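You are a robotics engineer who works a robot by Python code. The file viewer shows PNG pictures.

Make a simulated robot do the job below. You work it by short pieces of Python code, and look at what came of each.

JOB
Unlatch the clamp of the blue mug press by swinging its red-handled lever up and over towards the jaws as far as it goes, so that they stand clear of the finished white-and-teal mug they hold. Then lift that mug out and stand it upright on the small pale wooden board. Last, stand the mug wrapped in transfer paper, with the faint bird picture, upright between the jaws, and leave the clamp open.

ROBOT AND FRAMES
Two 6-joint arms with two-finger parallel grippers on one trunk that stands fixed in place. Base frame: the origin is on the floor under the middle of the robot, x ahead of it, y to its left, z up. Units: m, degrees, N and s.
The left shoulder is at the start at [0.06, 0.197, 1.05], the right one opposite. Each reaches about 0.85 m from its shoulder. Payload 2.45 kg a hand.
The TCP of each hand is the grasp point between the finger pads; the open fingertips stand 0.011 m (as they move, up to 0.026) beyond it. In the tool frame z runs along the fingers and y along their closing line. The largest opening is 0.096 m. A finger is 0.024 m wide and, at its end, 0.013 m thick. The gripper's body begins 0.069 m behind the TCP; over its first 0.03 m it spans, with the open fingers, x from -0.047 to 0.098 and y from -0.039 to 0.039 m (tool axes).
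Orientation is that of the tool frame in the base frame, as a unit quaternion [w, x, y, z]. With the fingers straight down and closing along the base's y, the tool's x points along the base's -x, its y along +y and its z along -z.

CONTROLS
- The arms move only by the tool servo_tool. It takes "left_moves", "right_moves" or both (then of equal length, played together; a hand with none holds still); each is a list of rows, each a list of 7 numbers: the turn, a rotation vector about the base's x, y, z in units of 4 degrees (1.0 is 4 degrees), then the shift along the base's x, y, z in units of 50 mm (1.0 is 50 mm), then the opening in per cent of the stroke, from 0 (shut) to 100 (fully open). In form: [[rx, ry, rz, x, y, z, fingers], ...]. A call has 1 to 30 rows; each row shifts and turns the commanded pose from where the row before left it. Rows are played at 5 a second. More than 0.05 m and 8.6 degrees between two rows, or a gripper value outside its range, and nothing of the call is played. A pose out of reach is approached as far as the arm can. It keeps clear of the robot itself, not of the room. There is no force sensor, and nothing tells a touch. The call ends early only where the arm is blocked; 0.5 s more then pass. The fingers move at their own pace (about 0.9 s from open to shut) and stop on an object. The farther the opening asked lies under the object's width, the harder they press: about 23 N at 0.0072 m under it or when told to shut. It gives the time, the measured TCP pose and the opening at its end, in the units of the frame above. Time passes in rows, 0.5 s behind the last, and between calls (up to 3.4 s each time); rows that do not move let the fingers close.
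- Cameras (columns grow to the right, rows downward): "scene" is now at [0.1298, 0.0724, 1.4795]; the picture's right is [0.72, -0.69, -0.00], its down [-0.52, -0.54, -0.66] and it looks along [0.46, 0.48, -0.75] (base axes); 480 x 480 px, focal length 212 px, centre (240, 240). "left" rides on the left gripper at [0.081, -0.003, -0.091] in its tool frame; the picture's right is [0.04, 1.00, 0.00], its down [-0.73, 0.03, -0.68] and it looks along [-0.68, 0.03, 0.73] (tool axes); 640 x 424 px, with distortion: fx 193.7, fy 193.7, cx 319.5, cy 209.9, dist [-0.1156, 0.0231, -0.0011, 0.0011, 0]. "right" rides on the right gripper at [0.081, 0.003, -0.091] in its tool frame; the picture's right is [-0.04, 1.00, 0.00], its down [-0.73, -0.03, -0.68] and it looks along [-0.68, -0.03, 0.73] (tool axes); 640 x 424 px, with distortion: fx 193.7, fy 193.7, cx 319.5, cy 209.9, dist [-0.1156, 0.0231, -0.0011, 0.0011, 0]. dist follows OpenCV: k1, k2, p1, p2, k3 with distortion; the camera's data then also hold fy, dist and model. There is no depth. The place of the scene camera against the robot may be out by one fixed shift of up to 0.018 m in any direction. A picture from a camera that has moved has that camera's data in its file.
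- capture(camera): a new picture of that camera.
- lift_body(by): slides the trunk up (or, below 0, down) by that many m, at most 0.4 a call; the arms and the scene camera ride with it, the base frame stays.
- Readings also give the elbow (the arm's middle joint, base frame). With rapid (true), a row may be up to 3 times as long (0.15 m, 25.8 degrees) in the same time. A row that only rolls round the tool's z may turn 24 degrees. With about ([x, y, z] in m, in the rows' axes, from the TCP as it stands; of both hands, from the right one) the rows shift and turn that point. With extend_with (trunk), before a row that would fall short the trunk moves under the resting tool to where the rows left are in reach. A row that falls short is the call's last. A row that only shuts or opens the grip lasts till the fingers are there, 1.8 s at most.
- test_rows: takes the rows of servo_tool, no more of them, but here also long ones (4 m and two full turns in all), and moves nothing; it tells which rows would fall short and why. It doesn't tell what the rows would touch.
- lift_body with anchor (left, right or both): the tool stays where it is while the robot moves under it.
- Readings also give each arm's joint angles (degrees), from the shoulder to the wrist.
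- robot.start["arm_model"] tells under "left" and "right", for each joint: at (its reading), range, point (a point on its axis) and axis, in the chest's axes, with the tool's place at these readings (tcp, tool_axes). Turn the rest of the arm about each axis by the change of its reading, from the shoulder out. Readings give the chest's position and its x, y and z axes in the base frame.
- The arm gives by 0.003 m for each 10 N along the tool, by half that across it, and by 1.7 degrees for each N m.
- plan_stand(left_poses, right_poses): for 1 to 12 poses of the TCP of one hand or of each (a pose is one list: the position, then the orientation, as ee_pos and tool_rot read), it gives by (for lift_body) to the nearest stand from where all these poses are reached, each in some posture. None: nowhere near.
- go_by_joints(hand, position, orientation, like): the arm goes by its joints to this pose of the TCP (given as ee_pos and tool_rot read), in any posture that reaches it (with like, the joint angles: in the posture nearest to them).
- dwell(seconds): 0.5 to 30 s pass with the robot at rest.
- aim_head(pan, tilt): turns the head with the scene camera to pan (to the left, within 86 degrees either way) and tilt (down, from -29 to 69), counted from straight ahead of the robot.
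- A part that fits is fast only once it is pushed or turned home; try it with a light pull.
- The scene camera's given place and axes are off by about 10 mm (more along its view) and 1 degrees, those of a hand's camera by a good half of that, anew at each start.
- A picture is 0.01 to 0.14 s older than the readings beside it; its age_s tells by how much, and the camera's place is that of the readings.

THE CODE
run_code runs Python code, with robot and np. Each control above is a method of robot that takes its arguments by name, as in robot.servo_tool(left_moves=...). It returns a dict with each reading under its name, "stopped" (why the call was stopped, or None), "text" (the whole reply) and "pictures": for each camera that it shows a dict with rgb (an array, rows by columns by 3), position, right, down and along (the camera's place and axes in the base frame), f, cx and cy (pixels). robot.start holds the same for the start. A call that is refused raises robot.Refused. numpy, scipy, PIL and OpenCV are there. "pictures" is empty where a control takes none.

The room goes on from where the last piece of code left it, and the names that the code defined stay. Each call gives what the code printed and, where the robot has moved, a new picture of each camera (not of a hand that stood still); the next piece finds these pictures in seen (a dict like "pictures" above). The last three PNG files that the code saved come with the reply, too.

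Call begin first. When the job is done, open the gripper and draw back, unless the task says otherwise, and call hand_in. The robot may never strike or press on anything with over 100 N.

Request:
begin()

```text
The code runs in /workdir/runs/start0.
clock: 0.0
left_ee_pos: [0.312, 0.3886, 1.2435]
left_tool_rot: [0.001, -0.001, 1.0, 0.0]
left_gripper_width: 0.0959
left_joint angles: [8.6, -7.2, 0.0, 79.5, -20.4, 103.6, -14.1]
left_elbow: [0.0556, 0.3154, 1.3675]
right_ee_pos: [0.3705, 0.0239, 1.1994]
right_tool_rot: [0.0, 0.0, 1.0, 0.001]
right_gripper_width: 0.0959
right_joint angles: [-47.2, 24.2, 0.0, 76.3, -13.5, 94.4, 48.0]
right_elbow: [0.1773, -0.179, 1.3637]
trunk travel left (down, up): [-0.525, 0.065]
chest position: [0.0007, 0.0, 1.0488]
chest axes: [[1.0, 0.0, -0.0004], [0.0, 1.0, 0.0], [0.0004, 0.0, 1.0]]
head pan, tilt: [46.3, 48.6]
at 0 s; pictures: scene, right, left
```

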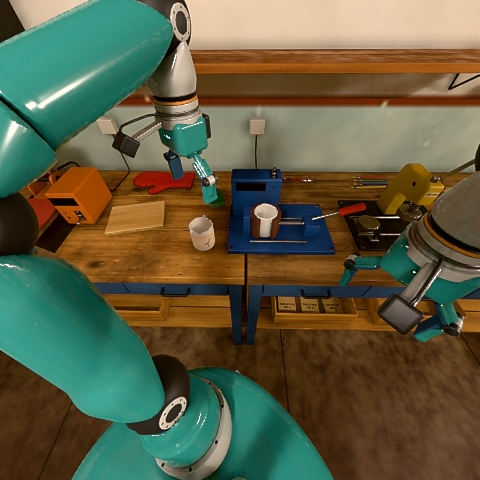

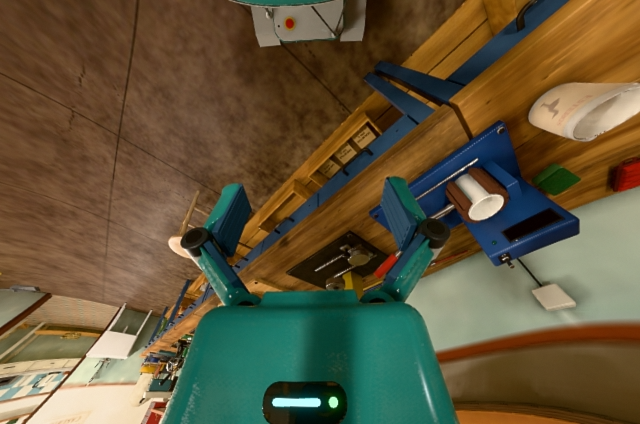

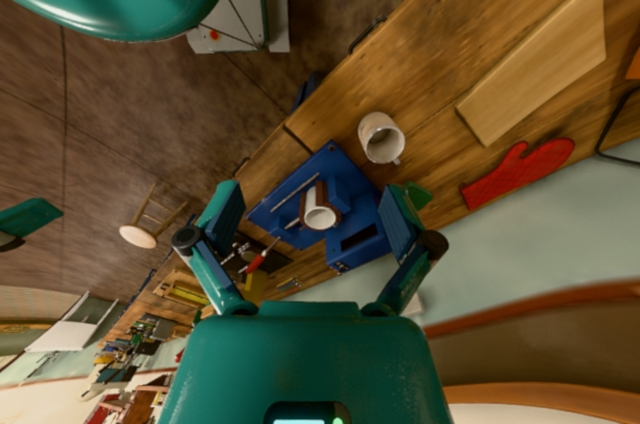

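```python
import cv2, json
from PIL import Image
s=robot.start
for k,v in s.items():
    if k not in('pictures','text'): print(k,v)
for k,p in s['pictures'].items():
    print(k,{a:b for a,b in p.items() if a!='rgb'})
def crop(p,x0,y0,x1,y1,sc,name):
    im=Image.fromarray(p['rgb'][y0:y1,x0:x1]).resize(((x1-x0)*sc,(y1-y0)*sc),Image.BICUBIC); im.save(name)
P0=s['pictures']
crop(P0['scene'],170,150,390,280,5,'a.png')
crop(P0['right'],350,70,640,300,4,'b.png')
crop(P0['left'],220,90,440,290,5,'c.png')
```

```text
stopped None
clock 0.0
left_ee_pos [0.312, 0.3886, 1.2435]
left_tool_rot [0.001, -0.001, 1.0, 0.0]
left_gripper_width 0.0959
left_joint angles [8.6, -7.2, 0.0, 79.5, -20.4, 103.6, -14.1]
left_elbow [0.0556, 0.3154, 1.3675]
right_ee_pos [0.3705, 0.0239, 1.1994]
right_tool_rot [0.0, 0.0, 1.0, 0.001]
right_gripper_width 0.0959
right_joint angles [-47.2, 24.2, 0.0, 76.3, -13.5, 94.4, 48.0]
right_elbow [0.1773, -0.179, 1.3637]
trunk travel left (down, up) [-0.525, 0.065]
chest position [0.0007, 0.0, 1.0488]
chest axes [[1.0, 0.0, -0.0004], [0.0, 1.0, 0.0], [0.0004, 0.0, 1.0]]
head pan, tilt [46.3, 48.6]
arm_model {'left': {'at': [8.59, -7.2, 0.0, 79.48, -20.38, 103.62, -14.12], 'range': [[-129.0, 129.0], [-84.0, 118.0], [0.0, 0.0], [2.0, 147.0], [-164.0, 164.0], [-115.0, 115.0], [-172.0, 172.0]], 'point': [[0.0597, 0.1429, -0.147], [0.0596, 0.1972, 0.0015], [0.0471, 0.2296, 0.0958], [0.0528, 0.3116, 0.3181], [0.1281, 0.3434, 0.372], [0.3108, 0.3896, 0.4181], [0.3109, 0.3896, 0.3481]], 'axis': [[-0.0003, 0.3429, 0.9394], [-0.1493, 0.9288, -0.3391], [0.0, 0.0, 0.0], [-0.1493, 0.9288, -0.3391], [-0.9418, -0.238, -0.2374], [-0.2448, 0.9696, -0.0008], [-0.0022, 0.0003, 1.0]], 'slides': [False, False, False, False, False, False, False], 'tcp': [0.3112, 0.3895, 0.1965], 'tool_axes':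 [[-1.0, -0.0009, -0.0022], [-0.0009, 1.0, -0.0003], [0.0022, -0.0003, -1.0]]}, 'right': {'at': [-47.23, 24.18, 0.0, 76.34, -13.49, 94.36, 47.96], 'range': [[-129.0, 129.0], [-84.0, 118.0], [0.0, 0.0], [2.0, 147.0], [-164.0, 164.0], [-115.0, 115.0], [-172.0, 172.0]], 'point': [[0.0597, -0.143, -0.147], [0.0596, -0.1972, 0.0015], [0.0875, -0.2003, 0.0979], [0.1746, -0.1801, 0.3175], [0.24, -0.12, 0.3588], [0.3694, 0.0236, 0.3736], [0.3694, 0.0236, 0.3036]], 'axis': [[0.0003, 0.3429, -0.9394], [-0.7342, 0.6379, 0.2326], [0.0, 0.0, 0.0], [-0.7342, 0.6379, 0.2326], [0.6676, 0.7406, 0.0762], [-0.7428, 0.6696, 0.0], [0.0001, 0.0002, -1.0]], 'slides': [False, False, False, False, False, False, False], 'tcp': [0.3695, 0.0237, 0.152], 'tool_axes': [[-1.0, -0.0001, -0.0001], [-0.0001, 1.0, 0.0002], [0.0001, 0.0002, -1.0]]}}
scene {'position': array([0.1298, 0.0724, 1.4795]), 'right': array([ 7.231e-01, -6.908e-01, -2.000e-04]), 'down': array([-0.5185, -0.5426, -0.6609]), 'along': array([ 0.4564,  0.478 , -0.7505]), 'f': 211.8, 'cx': 240.0, 'cy': 240.0, 'age_s': 0.044}
right {'position': array([0.2902, 0.0276, 1.2893]), 'right': array([0.0391, 0.9992, 0.0015]), 'down': array([ 0.7341, -0.0298,  0.6784]), 'along': array([ 0.678 , -0.0254, -0.7347]), 'f': 193.7, 'cx': 319.5, 'cy': 209.9, 'fy': 193.7, 'dist': array([-0.1156,  0.0231, -0.0011,  0.0011,  0.    ]), 'model': 'radial', 'age_s': 0.046}
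left {'position': array([0.2301, 0.3859, 1.334 ]), 'right': array([-4.160e-02,  9.992e-01,  4.000e-04]), 'down': array([0.7326, 0.0303, 0.6799]), 'along': array([ 0.6794,  0.0286, -0.7333]), 'f': 193.7, 'cx': 319.5, 'cy': 209.9, 'fy': 193.7, 'dist': array([-0.1156,  0.0231, -0.0011,  0.0011,  0.    ]), 'model': 'radial', 'age_s': 0.018}
at 0 s; pictures: a.png, b.png, c.png
```

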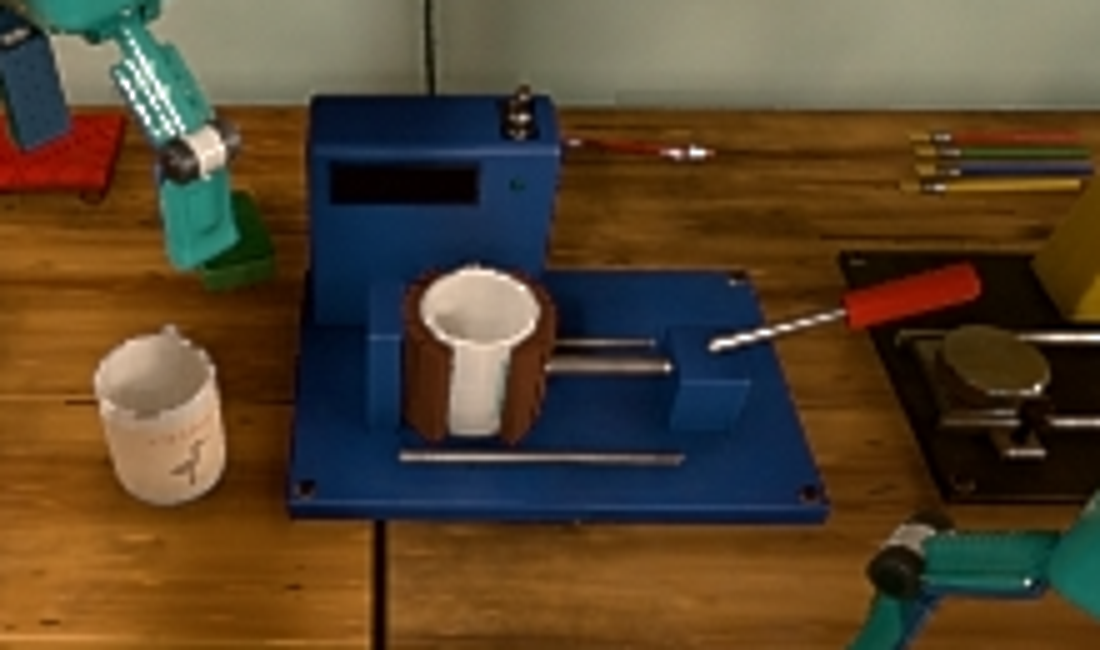

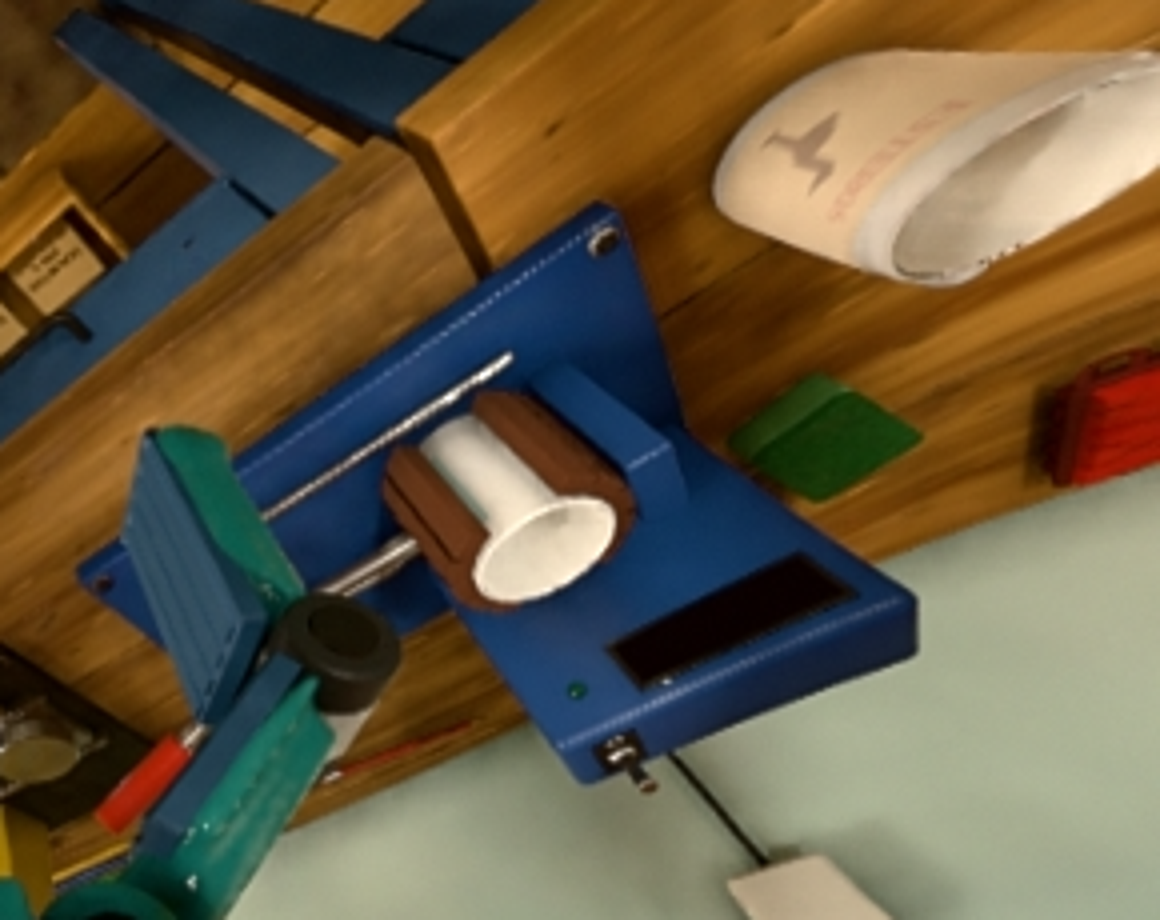

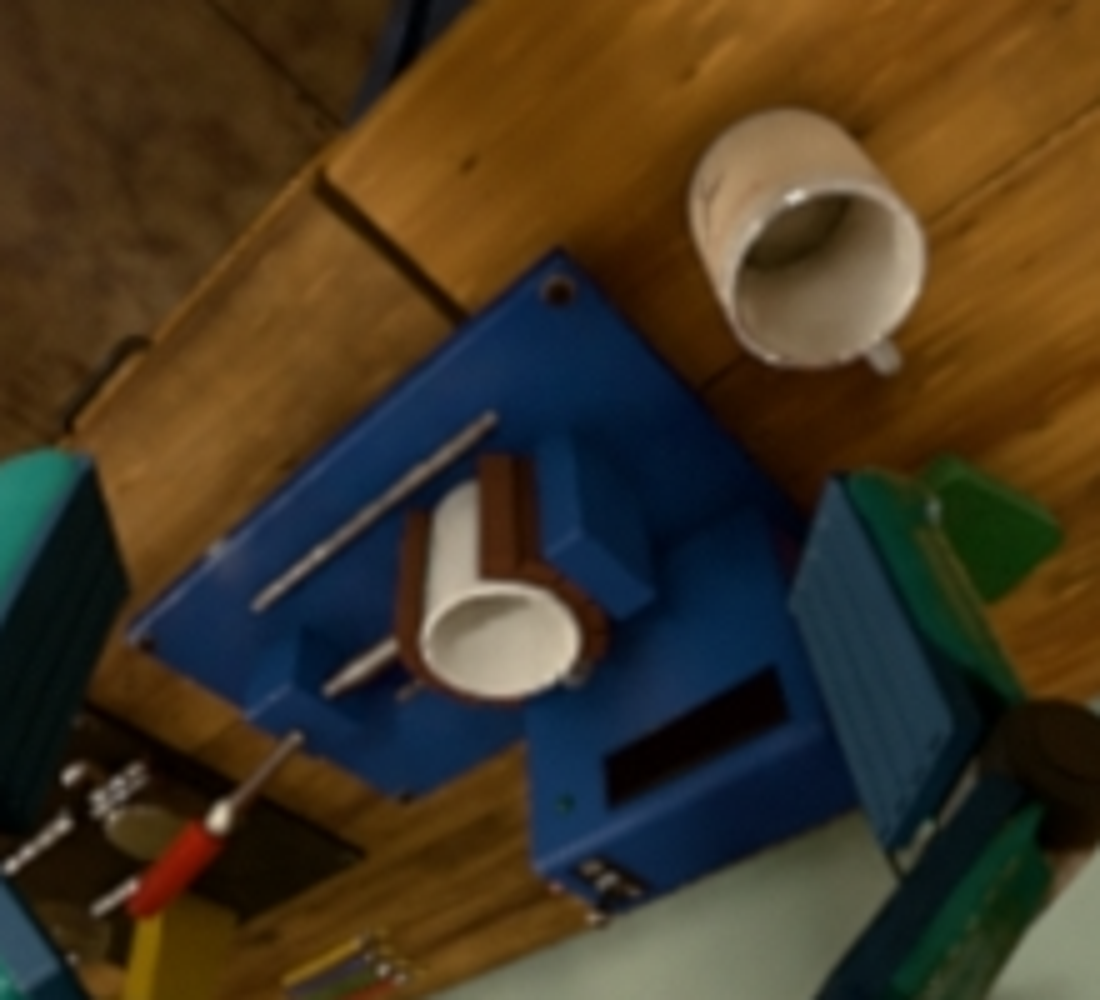

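```python
from scipy.spatial.transform import Rotation as R
np.set_printoptions(precision=4,suppress=True)
def ray(p,u,v):
    if 'dist' in p and p.get('dist') is not None:
        K=np.array([[p['f'],0,p['cx']],[0,p.get('fy',p['f']),p['cy']],[0,0,1.]])
        n=cv2.undistortPointsIter(np.array([[[u,v]]],float),K,np.array(p['dist'],float),None,None,(cv2.TERM_CRITERIA_COUNT|cv2.TERM_CRITERIA_EPS,100,1e-9))[0,0]
    else: n=[(u-p['cx'])/p['f'],(v-p['cy'])/p['f']]
    d=np.array(p['along'])+n[0]*np.array(p['right'])+n[1]*np.array(p['down'])
    return np.array(p['position']),d/np.linalg.norm(d)
def proj(p,X):
    X=np.atleast_2d(np.array(X,float))-np.array(p['position'])
    z=X@np.array(p['along']); x=X@np.array(p['right'])/z; y=X@np.array(p['down'])/z
    if p.get('dist') is not None:
        k1,k2,p1,p2,k3=p['dist']; r2=x*x+y*y; c=1+k1*r2+k2*r2*r2
        x,y=x*c+2*p1*x*y+p2*(r2+2*x*x), y*c+p1*(r2+2*y*y)+2*p2*x*y
    return np.c_[p['cx']+p['f']*x,p['cy']+p['f']*y]
def tri(*obs):
    A=np.zeros((3,3));b=np.zeros(3);rs=[]
    for p,u,v in obs:
        o,d=ray(p,u,v);M=np.eye(3)-np.outer(d,d);A+=M;b+=M@o;rs.append((o,d))
    X=np.linalg.solve(A,b)
    return X,[round(float(np.linalg.norm(np.cross(X-o,d))),4) for o,d in rs]
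def onz(p,u,v,z):
    o,d=ray(p,u,v);return o+d*(z-o[2])/d[2]
S,Rr,L=P0['scene'],P0['right'],P0['left']
def a_(x,y): return (S,170+x/5-.4,150+y/5-.4)
def b_(x,y): return (Rr,350+x/4-.4,70+y/4-.4)
def c_(x,y): return (L,220+x/5-.4,90+y/5-.4)
pts={'bolt FL':(a_(305,488),b_(603,242),c_(558,290)),
'bolt FR':(a_(808,492),b_(101,581),c_(146,642)),
'mug rim c':(a_(480,306),b_(545,549),c_(502,640)),
'rail L':(a_(402,457),b_(512,356),c_(494,417)),
'rail R':(a_(683,459),c_(255,607)),
'lever base':(a_(712,347),c_(298,738)),
'handle start':(a_(848,312),b_(187,742),c_(212,830)),
'handle end':(a_(978,281),b_(108,822),c_(140,908)),
'mug2 rim':(a_(156,372),c_(828,275)),
'led':(a_(518,184),b_(576,690),c_(566,802)),
'switch':(a_(522,92),b_(648,787),c_(597,918)),
'bench seam':(b_(400,128),c_(320,178)),
}
for k,o in pts.items(): print(k,*tri(*o))
```

```text
bolt FL [0.4331 0.4269 0.897 ] [0.0126, 0.0086, 0.0049]
bolt FR [0.6772 0.1791 0.9033] [0.0128, 0.0099, 0.0032]
mug rim c [0.5786 0.406  0.9897] [0.0123, 0.0081, 0.0047]
rail L [0.4997 0.3981 0.9042] [0.0106, 0.0074, 0.0038]
rail R [0.6206 0.26   0.9286] [0.0034, 0.0034]
lever base [0.6747 0.2875 0.9803] [0.0029, 0.0029]
handle start [0.751  0.229  0.9935] [0.01, 0.0075, 0.0029]
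handle end [0.8069 0.1767 1.0207] [0.0094, 0.0063, 0.0033]
mug2 rim [0.3723 0.5099 1.0053] [0.0022, 0.0022]
led [0.6559 0.4438 1.0334] [0.0124, 0.0075, 0.0054]
switch [0.6686 0.4583 1.0941] [0.0129, 0.0076, 0.0058]
bench seam [0.3928 0.3043 0.8526] [0.0035, 0.0035]
at 0 s; pictures: none, as the robot has not moved
```

```python
A=np.radians(-45); U=np.array([np.cos(A),np.sin(A),0]); V=np.array([-np.sin(A),np.cos(A),0]); Z=np.array([0,0,1.])
B=np.c_[U,V,Z]
def W(u,v,z): return B@np.array([u,v,z])
def toB(X): return np.array(X)@B
st=dict(s)
views=[]
def upd(r):
    for k,v in r.items():
        if k not in('pictures','text'): st[k]=v
    if r.get('stopped'): print('STOPPED',r['stopped'])
    return r
def q2R(q): return R.from_quat([q[1],q[2],q[3],q[0]])
def R2q(r): x=r.as_quat(); return [float(x[3]),float(x[0]),float(x[1]),float(x[2])]
def pose(h): return np.array(st[h+'_ee_pos']),q2R(st[h+'_tool_rot'])
def ori(zdir,xhint):
    z=np.array(zdir,float);z/=np.linalg.norm(z);x=np.array(xhint,float);x=x-z*(x@z);x/=np.linalg.norm(x)
    return R.from_matrix(np.c_[x,np.cross(z,x),z])
def yt(yaw,tilt,roll=0):
    # fingers down, leaning 'tilt' deg towards heading 'yaw' (base deg); camera on near side; then roll about tool z
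    f=np.array([np.cos(np.radians(yaw)),np.sin(np.radians(yaw)),0]);t=np.radians(tilt)
    z=-Z*np.cos(t)+f*np.sin(t); x=-f*np.cos(t)-Z*np.sin(t)
    return ori(z,x)*R.from_rotvec([0,0,np.radians(roll)])
grip={'left':100,'right':100}
def mkrows(p0,r0,wps,g,step=0.025,astep=5):
    rows=[]
    for p1,r1 in wps:
        dp=np.array(p1)-p0; rv=np.degrees((r1*r0.inv()).as_rotvec())
        n=max(1,int(np.ceil(max(np.linalg.norm(dp)/step,np.linalg.norm(rv)/astep))))
        rows+= [[*map(float,rv/n/4),*map(float,dp/n/0.05),float(g)]]*n
        p0,r0=np.array(p1),r1
    return rows
def show(h):
    p,r=pose(h);print(h,'uvz',toB(p),'w',st[h+'_gripper_width'],'J',st[h+'_joint angles'],'chest z',st['chest position'][2],'t',st['clock'])
def test(h,wps,step=0.04,astep=8):
    rows=mkrows(*pose(h),wps,grip[h],step,astep)
    if len(rows)>30: rows=mkrows(*pose(h),wps,grip[h],10,400)
    r=robot.test_rows(**{h+'_moves':rows});print(r['text']);return r
def move(h,wps,step=0.025,astep=5,g=None,**kw):
    if g is not None: grip[h]=g
    rows=mkrows(*pose(h),wps,grip[h],step,astep)
    for i in range(0,len(rows),30):
        r=upd(robot.servo_tool(**{h+'_moves':rows[i:i+30]},**kw))
        if r.get('stopped'): print(r['text']);break
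    p,rr=pose(h)
    print('err mm',(toB(p-wps[-1][0])*1000).round(1),'deg',np.degrees((rr*wps[-1][1].inv()).magnitude()).round(2));show(h)
    return r
def snap(c,name=None):
    r=upd(robot.capture(camera=c));p=dict(r['pictures'][c]);p['cam']=c
    if c!='scene': p['tp'],p['tr']=pose(c)
    views.append(p)
    if name: Image.fromarray(p['rgb']).resize((p['rgb'].shape[1]*2,p['rgb'].shape[0]*2),Image.BICUBIC).save(name)
    print('view',len(views)-1,c);return p
snap('left');snap('right')
r=upd(robot.lift_body(by=0.05));print(r['text'])
test('left',[(W(0.05,0.55,1.2),yt(45,0))])
test('right',[(W(0.33,0.42,1.15),yt(55,25))])
```

```text
view 0 left
view 1 right
clock: 1.2
left_ee_pos: [0.3114, 0.389, 1.2939]
left_tool_rot: [0.001, -0.001, 1.0, 0.0]
left_gripper_width: 0.0959
left_joint angles: [8.6, -7.3, 0.0, 79.6, -20.4, 103.6, -14.1]
left_elbow: [0.0516, 0.3132, 1.4185]
right_ee_pos: [0.3704, 0.0235, 1.2488]
right_tool_rot: [-0.001, 0.0, 1.0, 0.001]
right_gripper_width: 0.0959
right_joint angles: [-47.2, 24.1, 0.0, 76.6, -13.5, 94.2, 48.0]
right_elbow: [0.1734, -0.1794, 1.4163]
trunk travel left (down, up): [-0.575, 0.015]
chest position: [0.0006, -0.0008, 1.0991]
chest axes: [[1.0, 0.0, -0.0005], [0.0, 1.0, -0.0001], [0.0005, 0.0001, 1.0]]
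head pan, tilt: [46.3, 48.6]
every row is in reach
every row is in reach
at 1 s; pictures: scene, right, left
```

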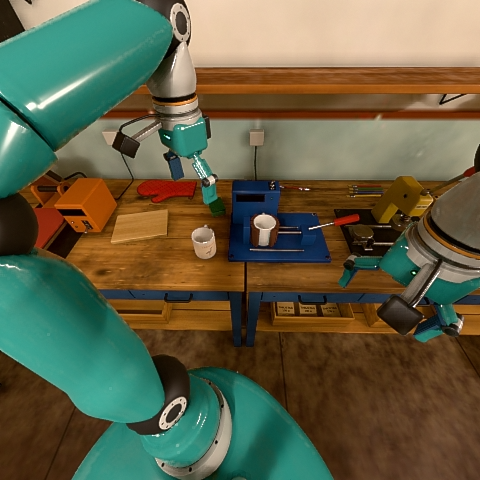

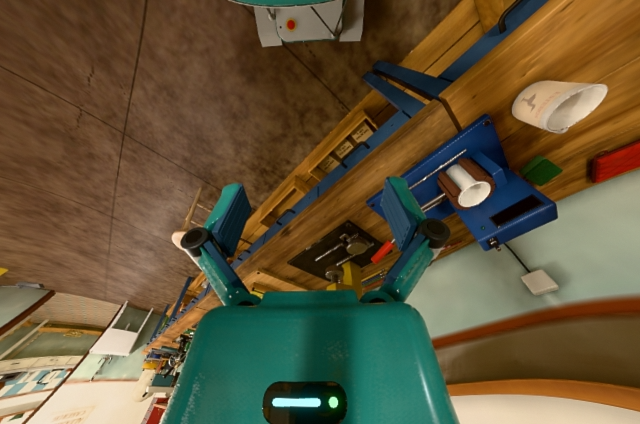

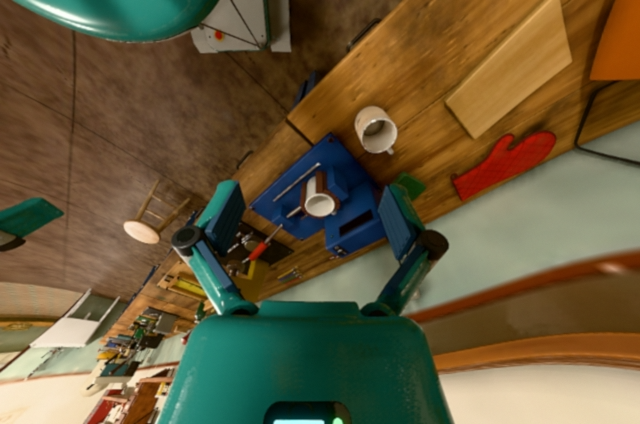

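```python
snap('left');snap('right')
move('left',[(W(0.0,0.58,1.2),yt(45,0))]);snap('left','a.png')
move('left',[(W(0.12,0.63,1.14),yt(45,5))]);snap('left','b.png')
```

```text
view 2 left
view 3 right
err mm [-1.3  0.3  1.9] deg 0.42
left uvz [-0.0013  0.5803  1.2019] w 0.0959 J [14.2, 7.5, 0.0, 79.4, -19.4, 88.3, 30.2] chest z 1.0991 t 4.2
view 4 left
err mm [ 1.1 -0.1 -0.1] deg 0.44
left uvz [0.1211 0.6299 1.1399] w 0.0959 J [6.2, 24.9, 0.0, 70.6, -23.5, 79.0, 41.9] chest z 1.0991 t 6.0
view 5 left
at 6 s; pictures: scene, left, a.png, b.png
```

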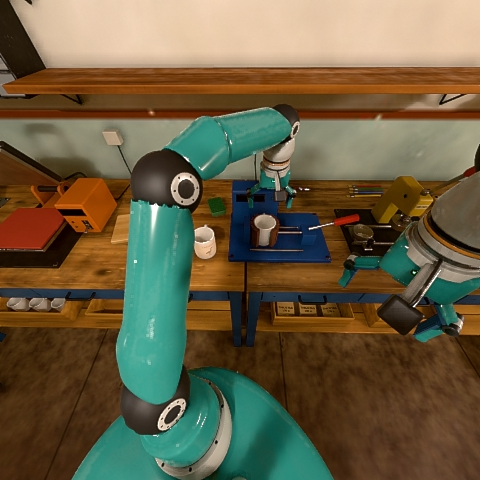

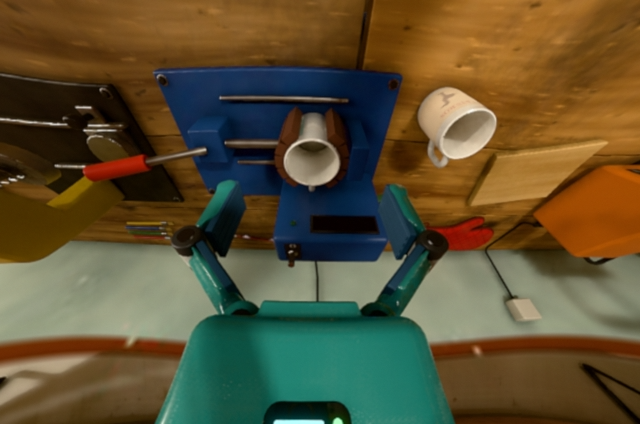

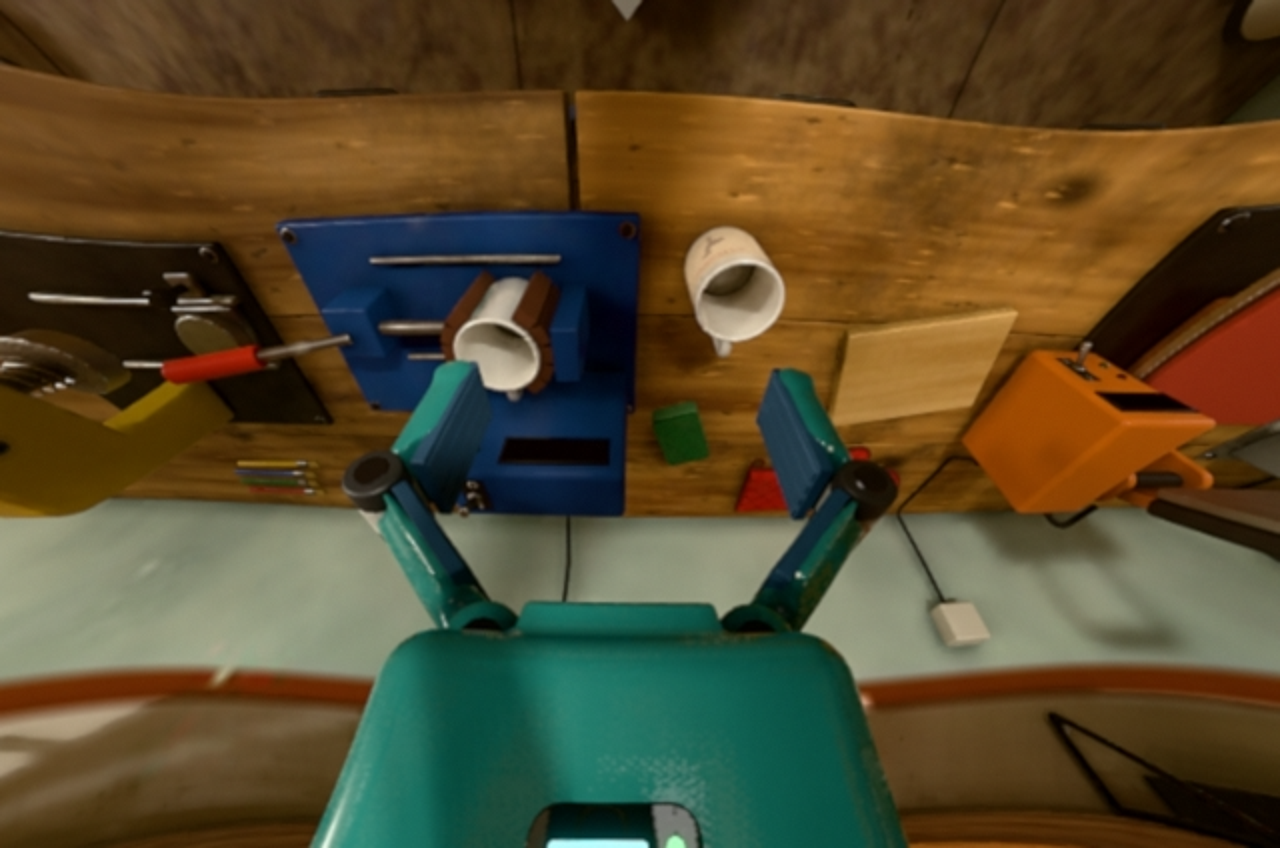

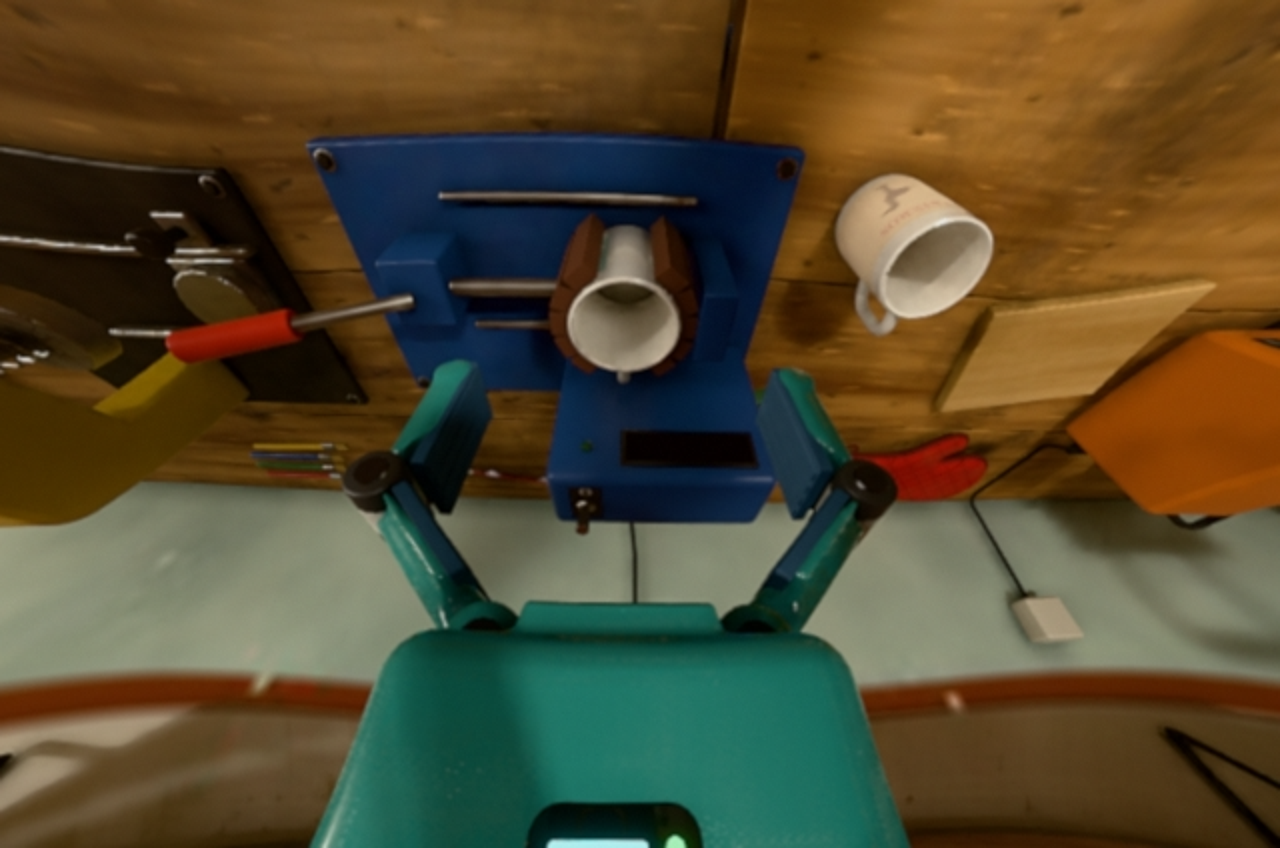

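```python
move('left',[(W(0.27,0.62,1.13),yt(35,15))]);snap('left','a.png')
move('left',[(W(0.25,0.56,1.04),yt(45,45))]);snap('left','b.png')
move('left',[(W(0.12,0.56,1.06),yt(45,35))]);snap('left','c.png')
```

```text
err mm [ 0.2  0.5 -0.8] deg 0.21
left uvz [0.2702 0.6205 1.1292] w 0.0959 J [-7.5, 39.3, 0.0, 58.0, -30.6, 75.1, 46.0] chest z 1.0991 t 7.7
view 6 left
err mm [1.4 0.6 1.1] deg 0.38
left uvz [0.2514 0.5606 1.0411] w 0.0959 J [-16.3, 33.1, 0.0, 108.0, -83.9, 56.1, 118.1] chest z 1.0991 t 9.5
view 7 left
err mm [-1.6 -1.  -0.2] deg 0.37
left uvz [0.1184 0.559  1.0598] w 0.0959 J [-4.4, 11.9, 0.0, 123.4, -74.3, 45.5, 101.0] chest z 1.0991 t 11.1
view 8 left
at 11 s; pictures: scene, left, a.png, b.png, c.png
```

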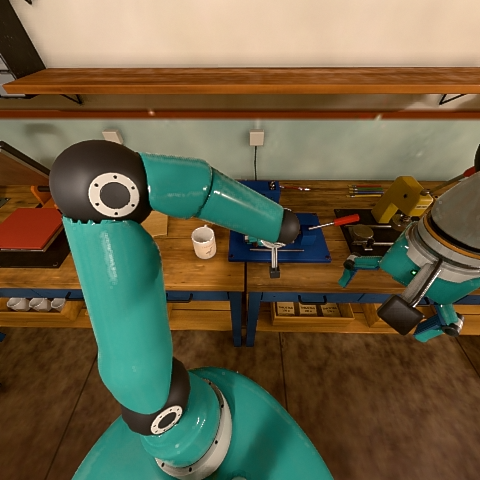

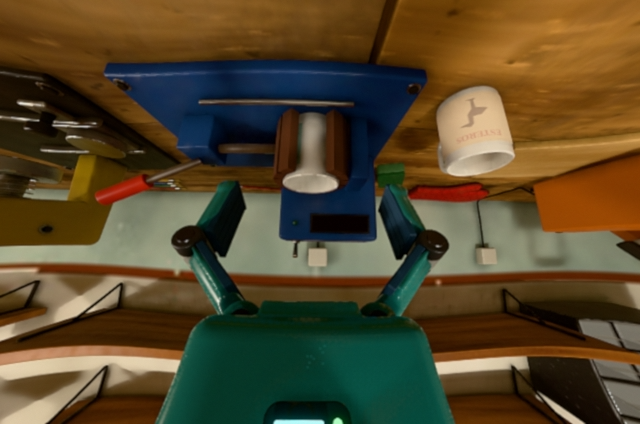

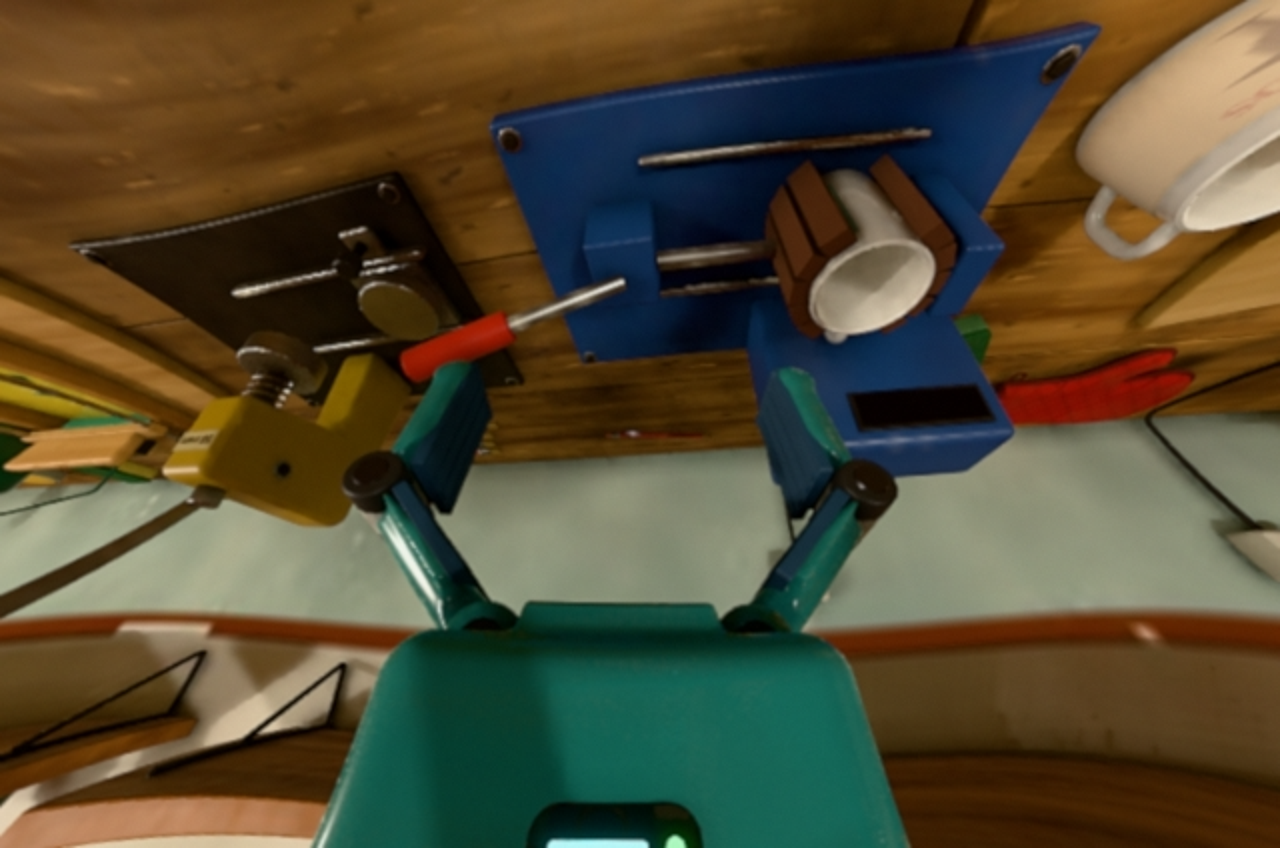

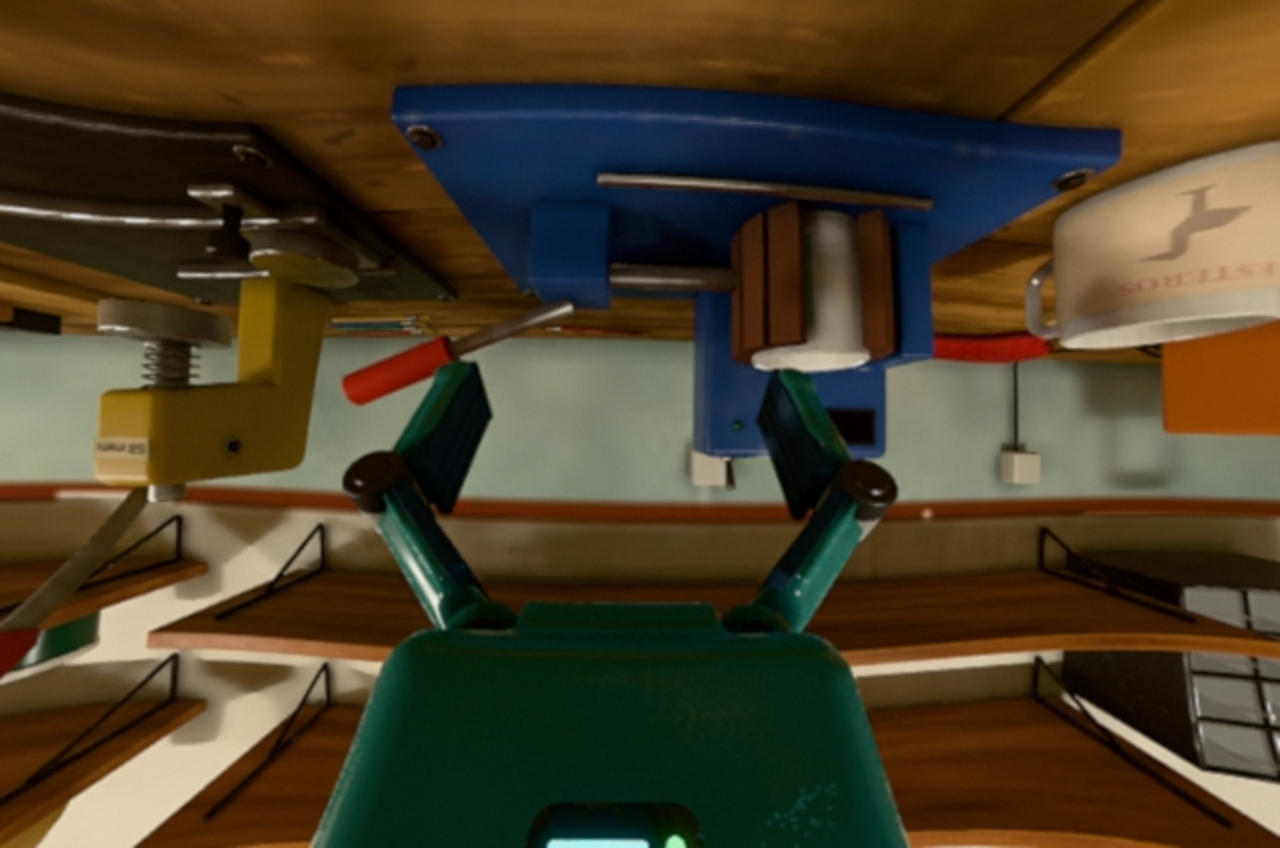

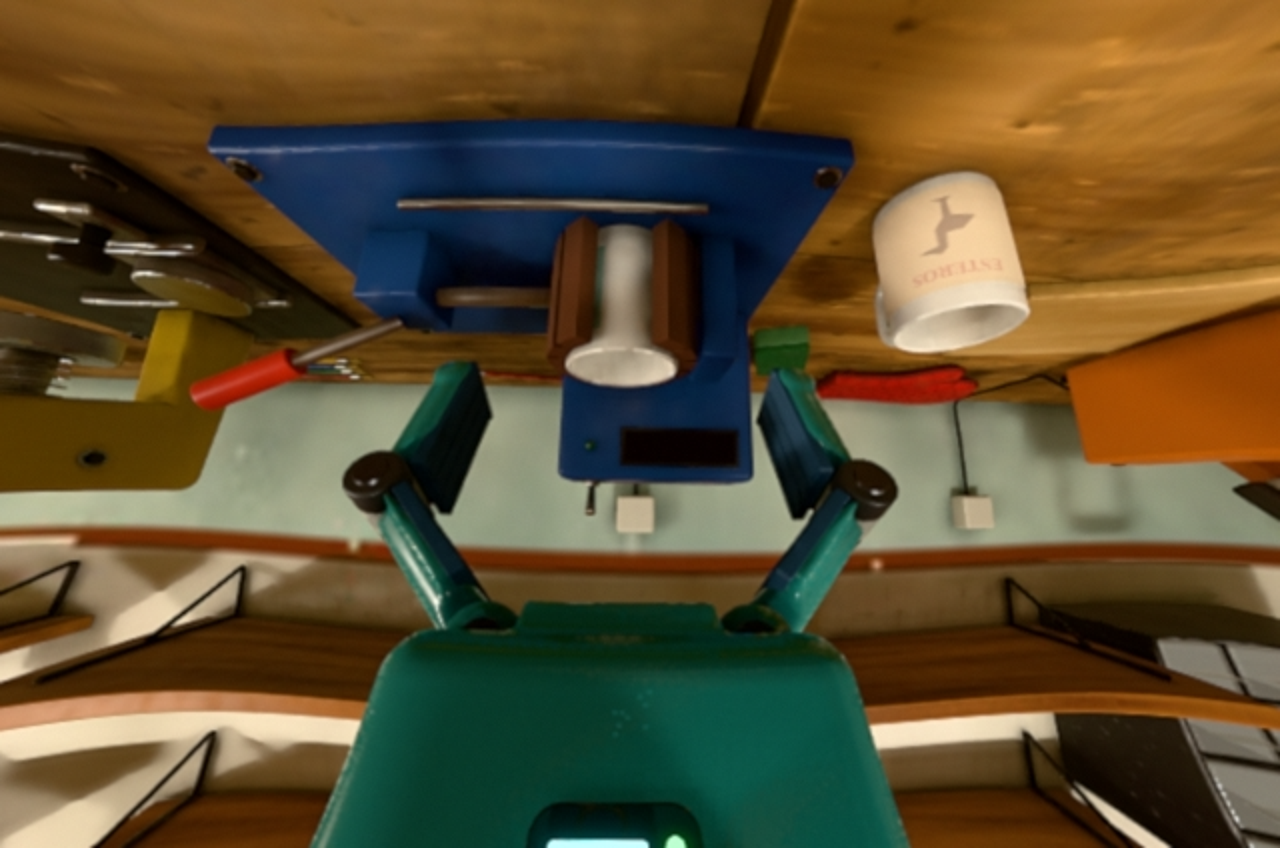

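```python
from scipy.optimize import least_squares
man={
'FR':{4:(289,235),5:(323,158),6:(509,140),7:(423,137),8:(243,170)},
'FL':{4:(628,230),5:(786,169),6:(1061,64),7:(1073,179),8:(827,177)},
'railR':{4:(371,261),5:(440,197),6:(639,162),7:(598,180),8:(398,205)},
'railL':{4:(559,258),5:(696,201),6:(930,133),7:(932,203),8:(708,208)},
'lbase':{4:(349,339),5:(412,301),6:(625,284),7:(572,308),8:(401,323)},
'hstart':{4:(260,356),5:(294,324),6:(508,327),7:(450,350),8:(297,362)},
'hend':{4:(167,372),5:(174,346),6:(408,366),7:(350,390),8:(198,397)},
'BR':{4:(375,405),5:(423,382),6:(589,357)},
'led':{5:(587,446),7:(738,425),8:(590,445)},
'd1':{4:(503,437),5:(621,430),6:(848,394),8:(621,427)},
'd2':{4:(609,438),5:(751,432),6:(976,384),8:(738,429)},
'd3':{4:(609,464),5:(758,467),6:(995,420),8:(739,466)},
'd4':{4:(498,463),5:(621,465),6:(859,431),8:(620,465)},
'sock':{4:(962,626),5:(1052,622),7:(1020,467),8:(973,512)},
}
tracks={k:{i:(x/2-.25,y/2-.25) for i,(x,y) in d.items()} for k,d in man.items()}
for k,(cc,) in {'FL':(c_(558,290),),'railL':(c_(494,417),),'railR':(c_(255,607),),'lbase':(c_(298,738),),'led':(c_(566,802),)}.items(): tracks[k][0]=cc[1:]
cal={'left':np.zeros(6),'right':np.zeros(6)}
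def fix(p,c=None):
    if p.get('cam','scene')=='scene': return p
    c=cal[p['cam']] if c is None else c
    M=np.c_[p['right'],p['down'],p['along']]; M2=M@R.from_rotvec(c[3:]).as_matrix()
    q=dict(p);q['position']=np.array(p['position'])+M@c[:3];q['right'],q['down'],q['along']=M2.T;return q
def sift_tracks(ids):
    sf=cv2.SIFT_create(contrastThreshold=0.015);F={}
    for i in ids:
        g=cv2.cvtColor(cv2.resize(views[i]['rgb'],None,fx=2,fy=2,interpolation=cv2.INTER_CUBIC),cv2.COLOR_RGB2GRAY)
        m=np.full(g.shape,255,np.uint8);m[590:,300:920]=0;m[350:620,330:520]=0;m[350:620,730:910]=0
        F[i]=sf.detectAndCompute(g,m)
    out={}
    for a in ids:
        for b in ids:
            if b<=a: continue
            ms=cv2.BFMatcher().knnMatch(F[a][1],F[b][1],k=2);n=0
            for m1,m2 in ms:
                if m1.distance<0.7*m2.distance:
                    pa=np.array(F[a][0][m1.queryIdx].pt)/2-.375;pb=np.array(F[b][0][m1.trainIdx].pt)/2-.375
                    X,e=tri((fix(views[a]),*pa),(fix(views[b]),*pb));dist=np.linalg.norm(X-views[a]['position'])
                    if (X-views[a]['position'])@views[a]['along']>0.1 and dist<2.5 and max(e)/dist<0.01:
                        out[f's{a}_{b}_{n}']={a:tuple(pa),b:tuple(pb)};n+=1
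    return out
def calib(cam,trk):
    def res(c):
        fv={};r=[]
        for k,d in trk.items():
            ob=[]
            for i,uv in d.items():
                if i not in fv: fv[i]=fix(views[i],c if views[i]['cam']==cam else None)
                ob.append((fv[i],*uv))
            X,_=tri(*ob)
            for p,u,v in ob: r+=list(proj(p,X)[0]-[u,v])
        return np.r_[r,c[:3]/0.006*.5,c[3:]/0.01*.5]
    r0=res(cal[cam]);o=least_squares(res,cal[cam],loss='soft_l1',f_scale=0.7,x_scale=0.005)
    print('rms',np.sqrt(np.mean(r0**2)),np.sqrt(np.mean(o.fun**2)),'med',np.median(abs(r0)),np.median(abs(o.fun)),o.x[:3]*1000,np.degrees(o.x[3:]));return o.x
print('manual');cal['left']=calib('left',tracks)
stt=sift_tracks([0,2,4,5,6,7,8]);print(len(stt))
import random;random.seed(0)
sub=dict(random.sample(list(stt.items()),min(200,len(stt))))
cal['left']=calib('left',{**tracks,**sub})
def T(d,sc=1):
    X,e=tri(*[(fix(views[i]),(u+.5)/sc-.5,(v+.5)/sc-.5) for i,(u,v) in d.items()]);return toB(X),e
for k,d in tracks.items(): print(k,*T(d))
```

```text
manual
rms 1.0311792329631695 0.5096547301552242 med 0.48982601677855087 0.2898823431317794 [ 7.0159 -1.6646 -0.9296] [-0.7251  0.3837  0.261 ]
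732
rms 0.42199296366911615 0.41324775561055616 med 0.18802089028189073 0.16240241506051234 [ 5.7844 -2.2307 -1.5241] [-0.8929  0.3554  0.2887]
FR [0.3557 0.6148 0.9004] [0.0017, 0.0007, 0.0007, 0.0002, 0.0012]
FL [0.0022 0.6142 0.8987] [0.001, 0.0011, 0.0007, 0.0007, 0.0005, 0.0009]
railR [0.2689 0.6417 0.9068] [0.0004, 0.0014, 0.0005, 0.0006, 0.0005, 0.0017]
railL [0.0694 0.6409 0.9057] [0.0004, 0.0009, 0.0003, 0.0016, 0.0004, 0.0013]
lbase [0.2886 0.7013 0.9629] [0.0004, 0.0007, 0.001, 0.0007, 0.0008, 0.0018]
hstart [0.3732 0.703  0.9927] [0.0012, 0.0002, 0.0007, 0.0008, 0.0016]
hend [0.4464 0.6997 1.0235] [0.0005, 0.001, 0.0013, 0.0012, 0.0009]
BR [0.3567 0.8493 0.9   ] [0.0008, 0.0011, 0.0003]
led [0.148  0.7809 1.0387] [0.0006, 0.0006, 0.0002, 0.0012]
d1 [0.1219 0.7781 1.0232] [0.0015, 0.0011, 0.0004, 0.0014]
d2 [0.0152 0.7792 1.0211] [0.001, 0.0013, 0.0004, 0.0005]
d3 [0.0144 0.7808 1.0544] [0.0007, 0.0014, 0.0005, 0.0002]
d4 [0.121  0.7809 1.0556] [0.0003, 0.0008, 0.0006, 0.0001]
sock [-0.579   1.1395  1.1109] [0.0016, 0.0073, 0.0024, 0.0034]
at 11 s; pictures: none, as the robot has not moved
```

```python
from PIL import ImageDraw
def rect(p,C,half,size=600,up=Z,over=None,gam=1.0):
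    # virtual pinhole camera at the view's place, looking at bench point C (uvz)
    p=fix(p);o=np.array(p['position']);a=W(*C)-o;d=np.linalg.norm(a);a/=d
    r=np.cross(a,up);r/=np.linalg.norm(r);dn=np.cross(a,r);f=size/2/(half/d)
    q=dict(position=o,right=r,down=dn,along=a,f=f,cx=size/2-.5,cy=size/2-.5)
    xx,yy=np.meshgrid(np.arange(size),np.arange(size))
    D=a+((xx-q['cx'])/f)[...,None]*r+((yy-q['cy'])/f)[...,None]*dn
    uv=proj(p,o+D.reshape(-1,3)).reshape(size,size,2).astype(np.float32)
    im=cv2.remap(p['rgb'],uv[...,0],uv[...,1],cv2.INTER_CUBIC)
    if gam!=1: im=(255*(im/255.)**gam).astype(np.uint8)
    im=Image.fromarray(im);dr=ImageDraw.Draw(im)
    for pts,col in (over or []):
        for x,y in proj(q,np.atleast_2d(pts)@B.T): dr.ellipse([x-1,y-1,x+1,y+1],fill=col)
    q['im']=im;return q
def sheet(qs,name,n=None):
    n=n or len(qs);w=qs[0]['im'].size[0];m=(len(qs)+n-1)//n
    im=Image.new('RGB',(w*n,w*m))
    for i,q in enumerate(qs): im.paste(q['im'],(w*(i%n),w*(i//n)))
    im.save(name)
def circ(c,r,n=48): t=np.linspace(0,2*np.pi,n,endpoint=False);return np.c_[c[0]+r*np.cos(t),c[1]+r*np.sin(t),np.full(n,c[2])]
Q1=[rect(views[i],(0.125,0.70,0.96),0.09,500,gam=.8) for i in (0,4,5,6,7,8)];sheet(Q1,'a.png',3)
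Q2=[rect(views[i],(-0.085,0.64,0.94),0.09,500,up=V if i in(0,2,4) else Z,gam=1.2) for i in (0,2,4,5,7,8)];sheet(Q2,'b.png',3)
Q3=[rect(views[i],(0.30,0.70,0.95),0.07,500,gam=.7) for i in (0,4,5,6,7,8)];sheet(Q3,'c.png',3)
```

```text
at 11 s; pictures: a.png, b.png, c.png
```

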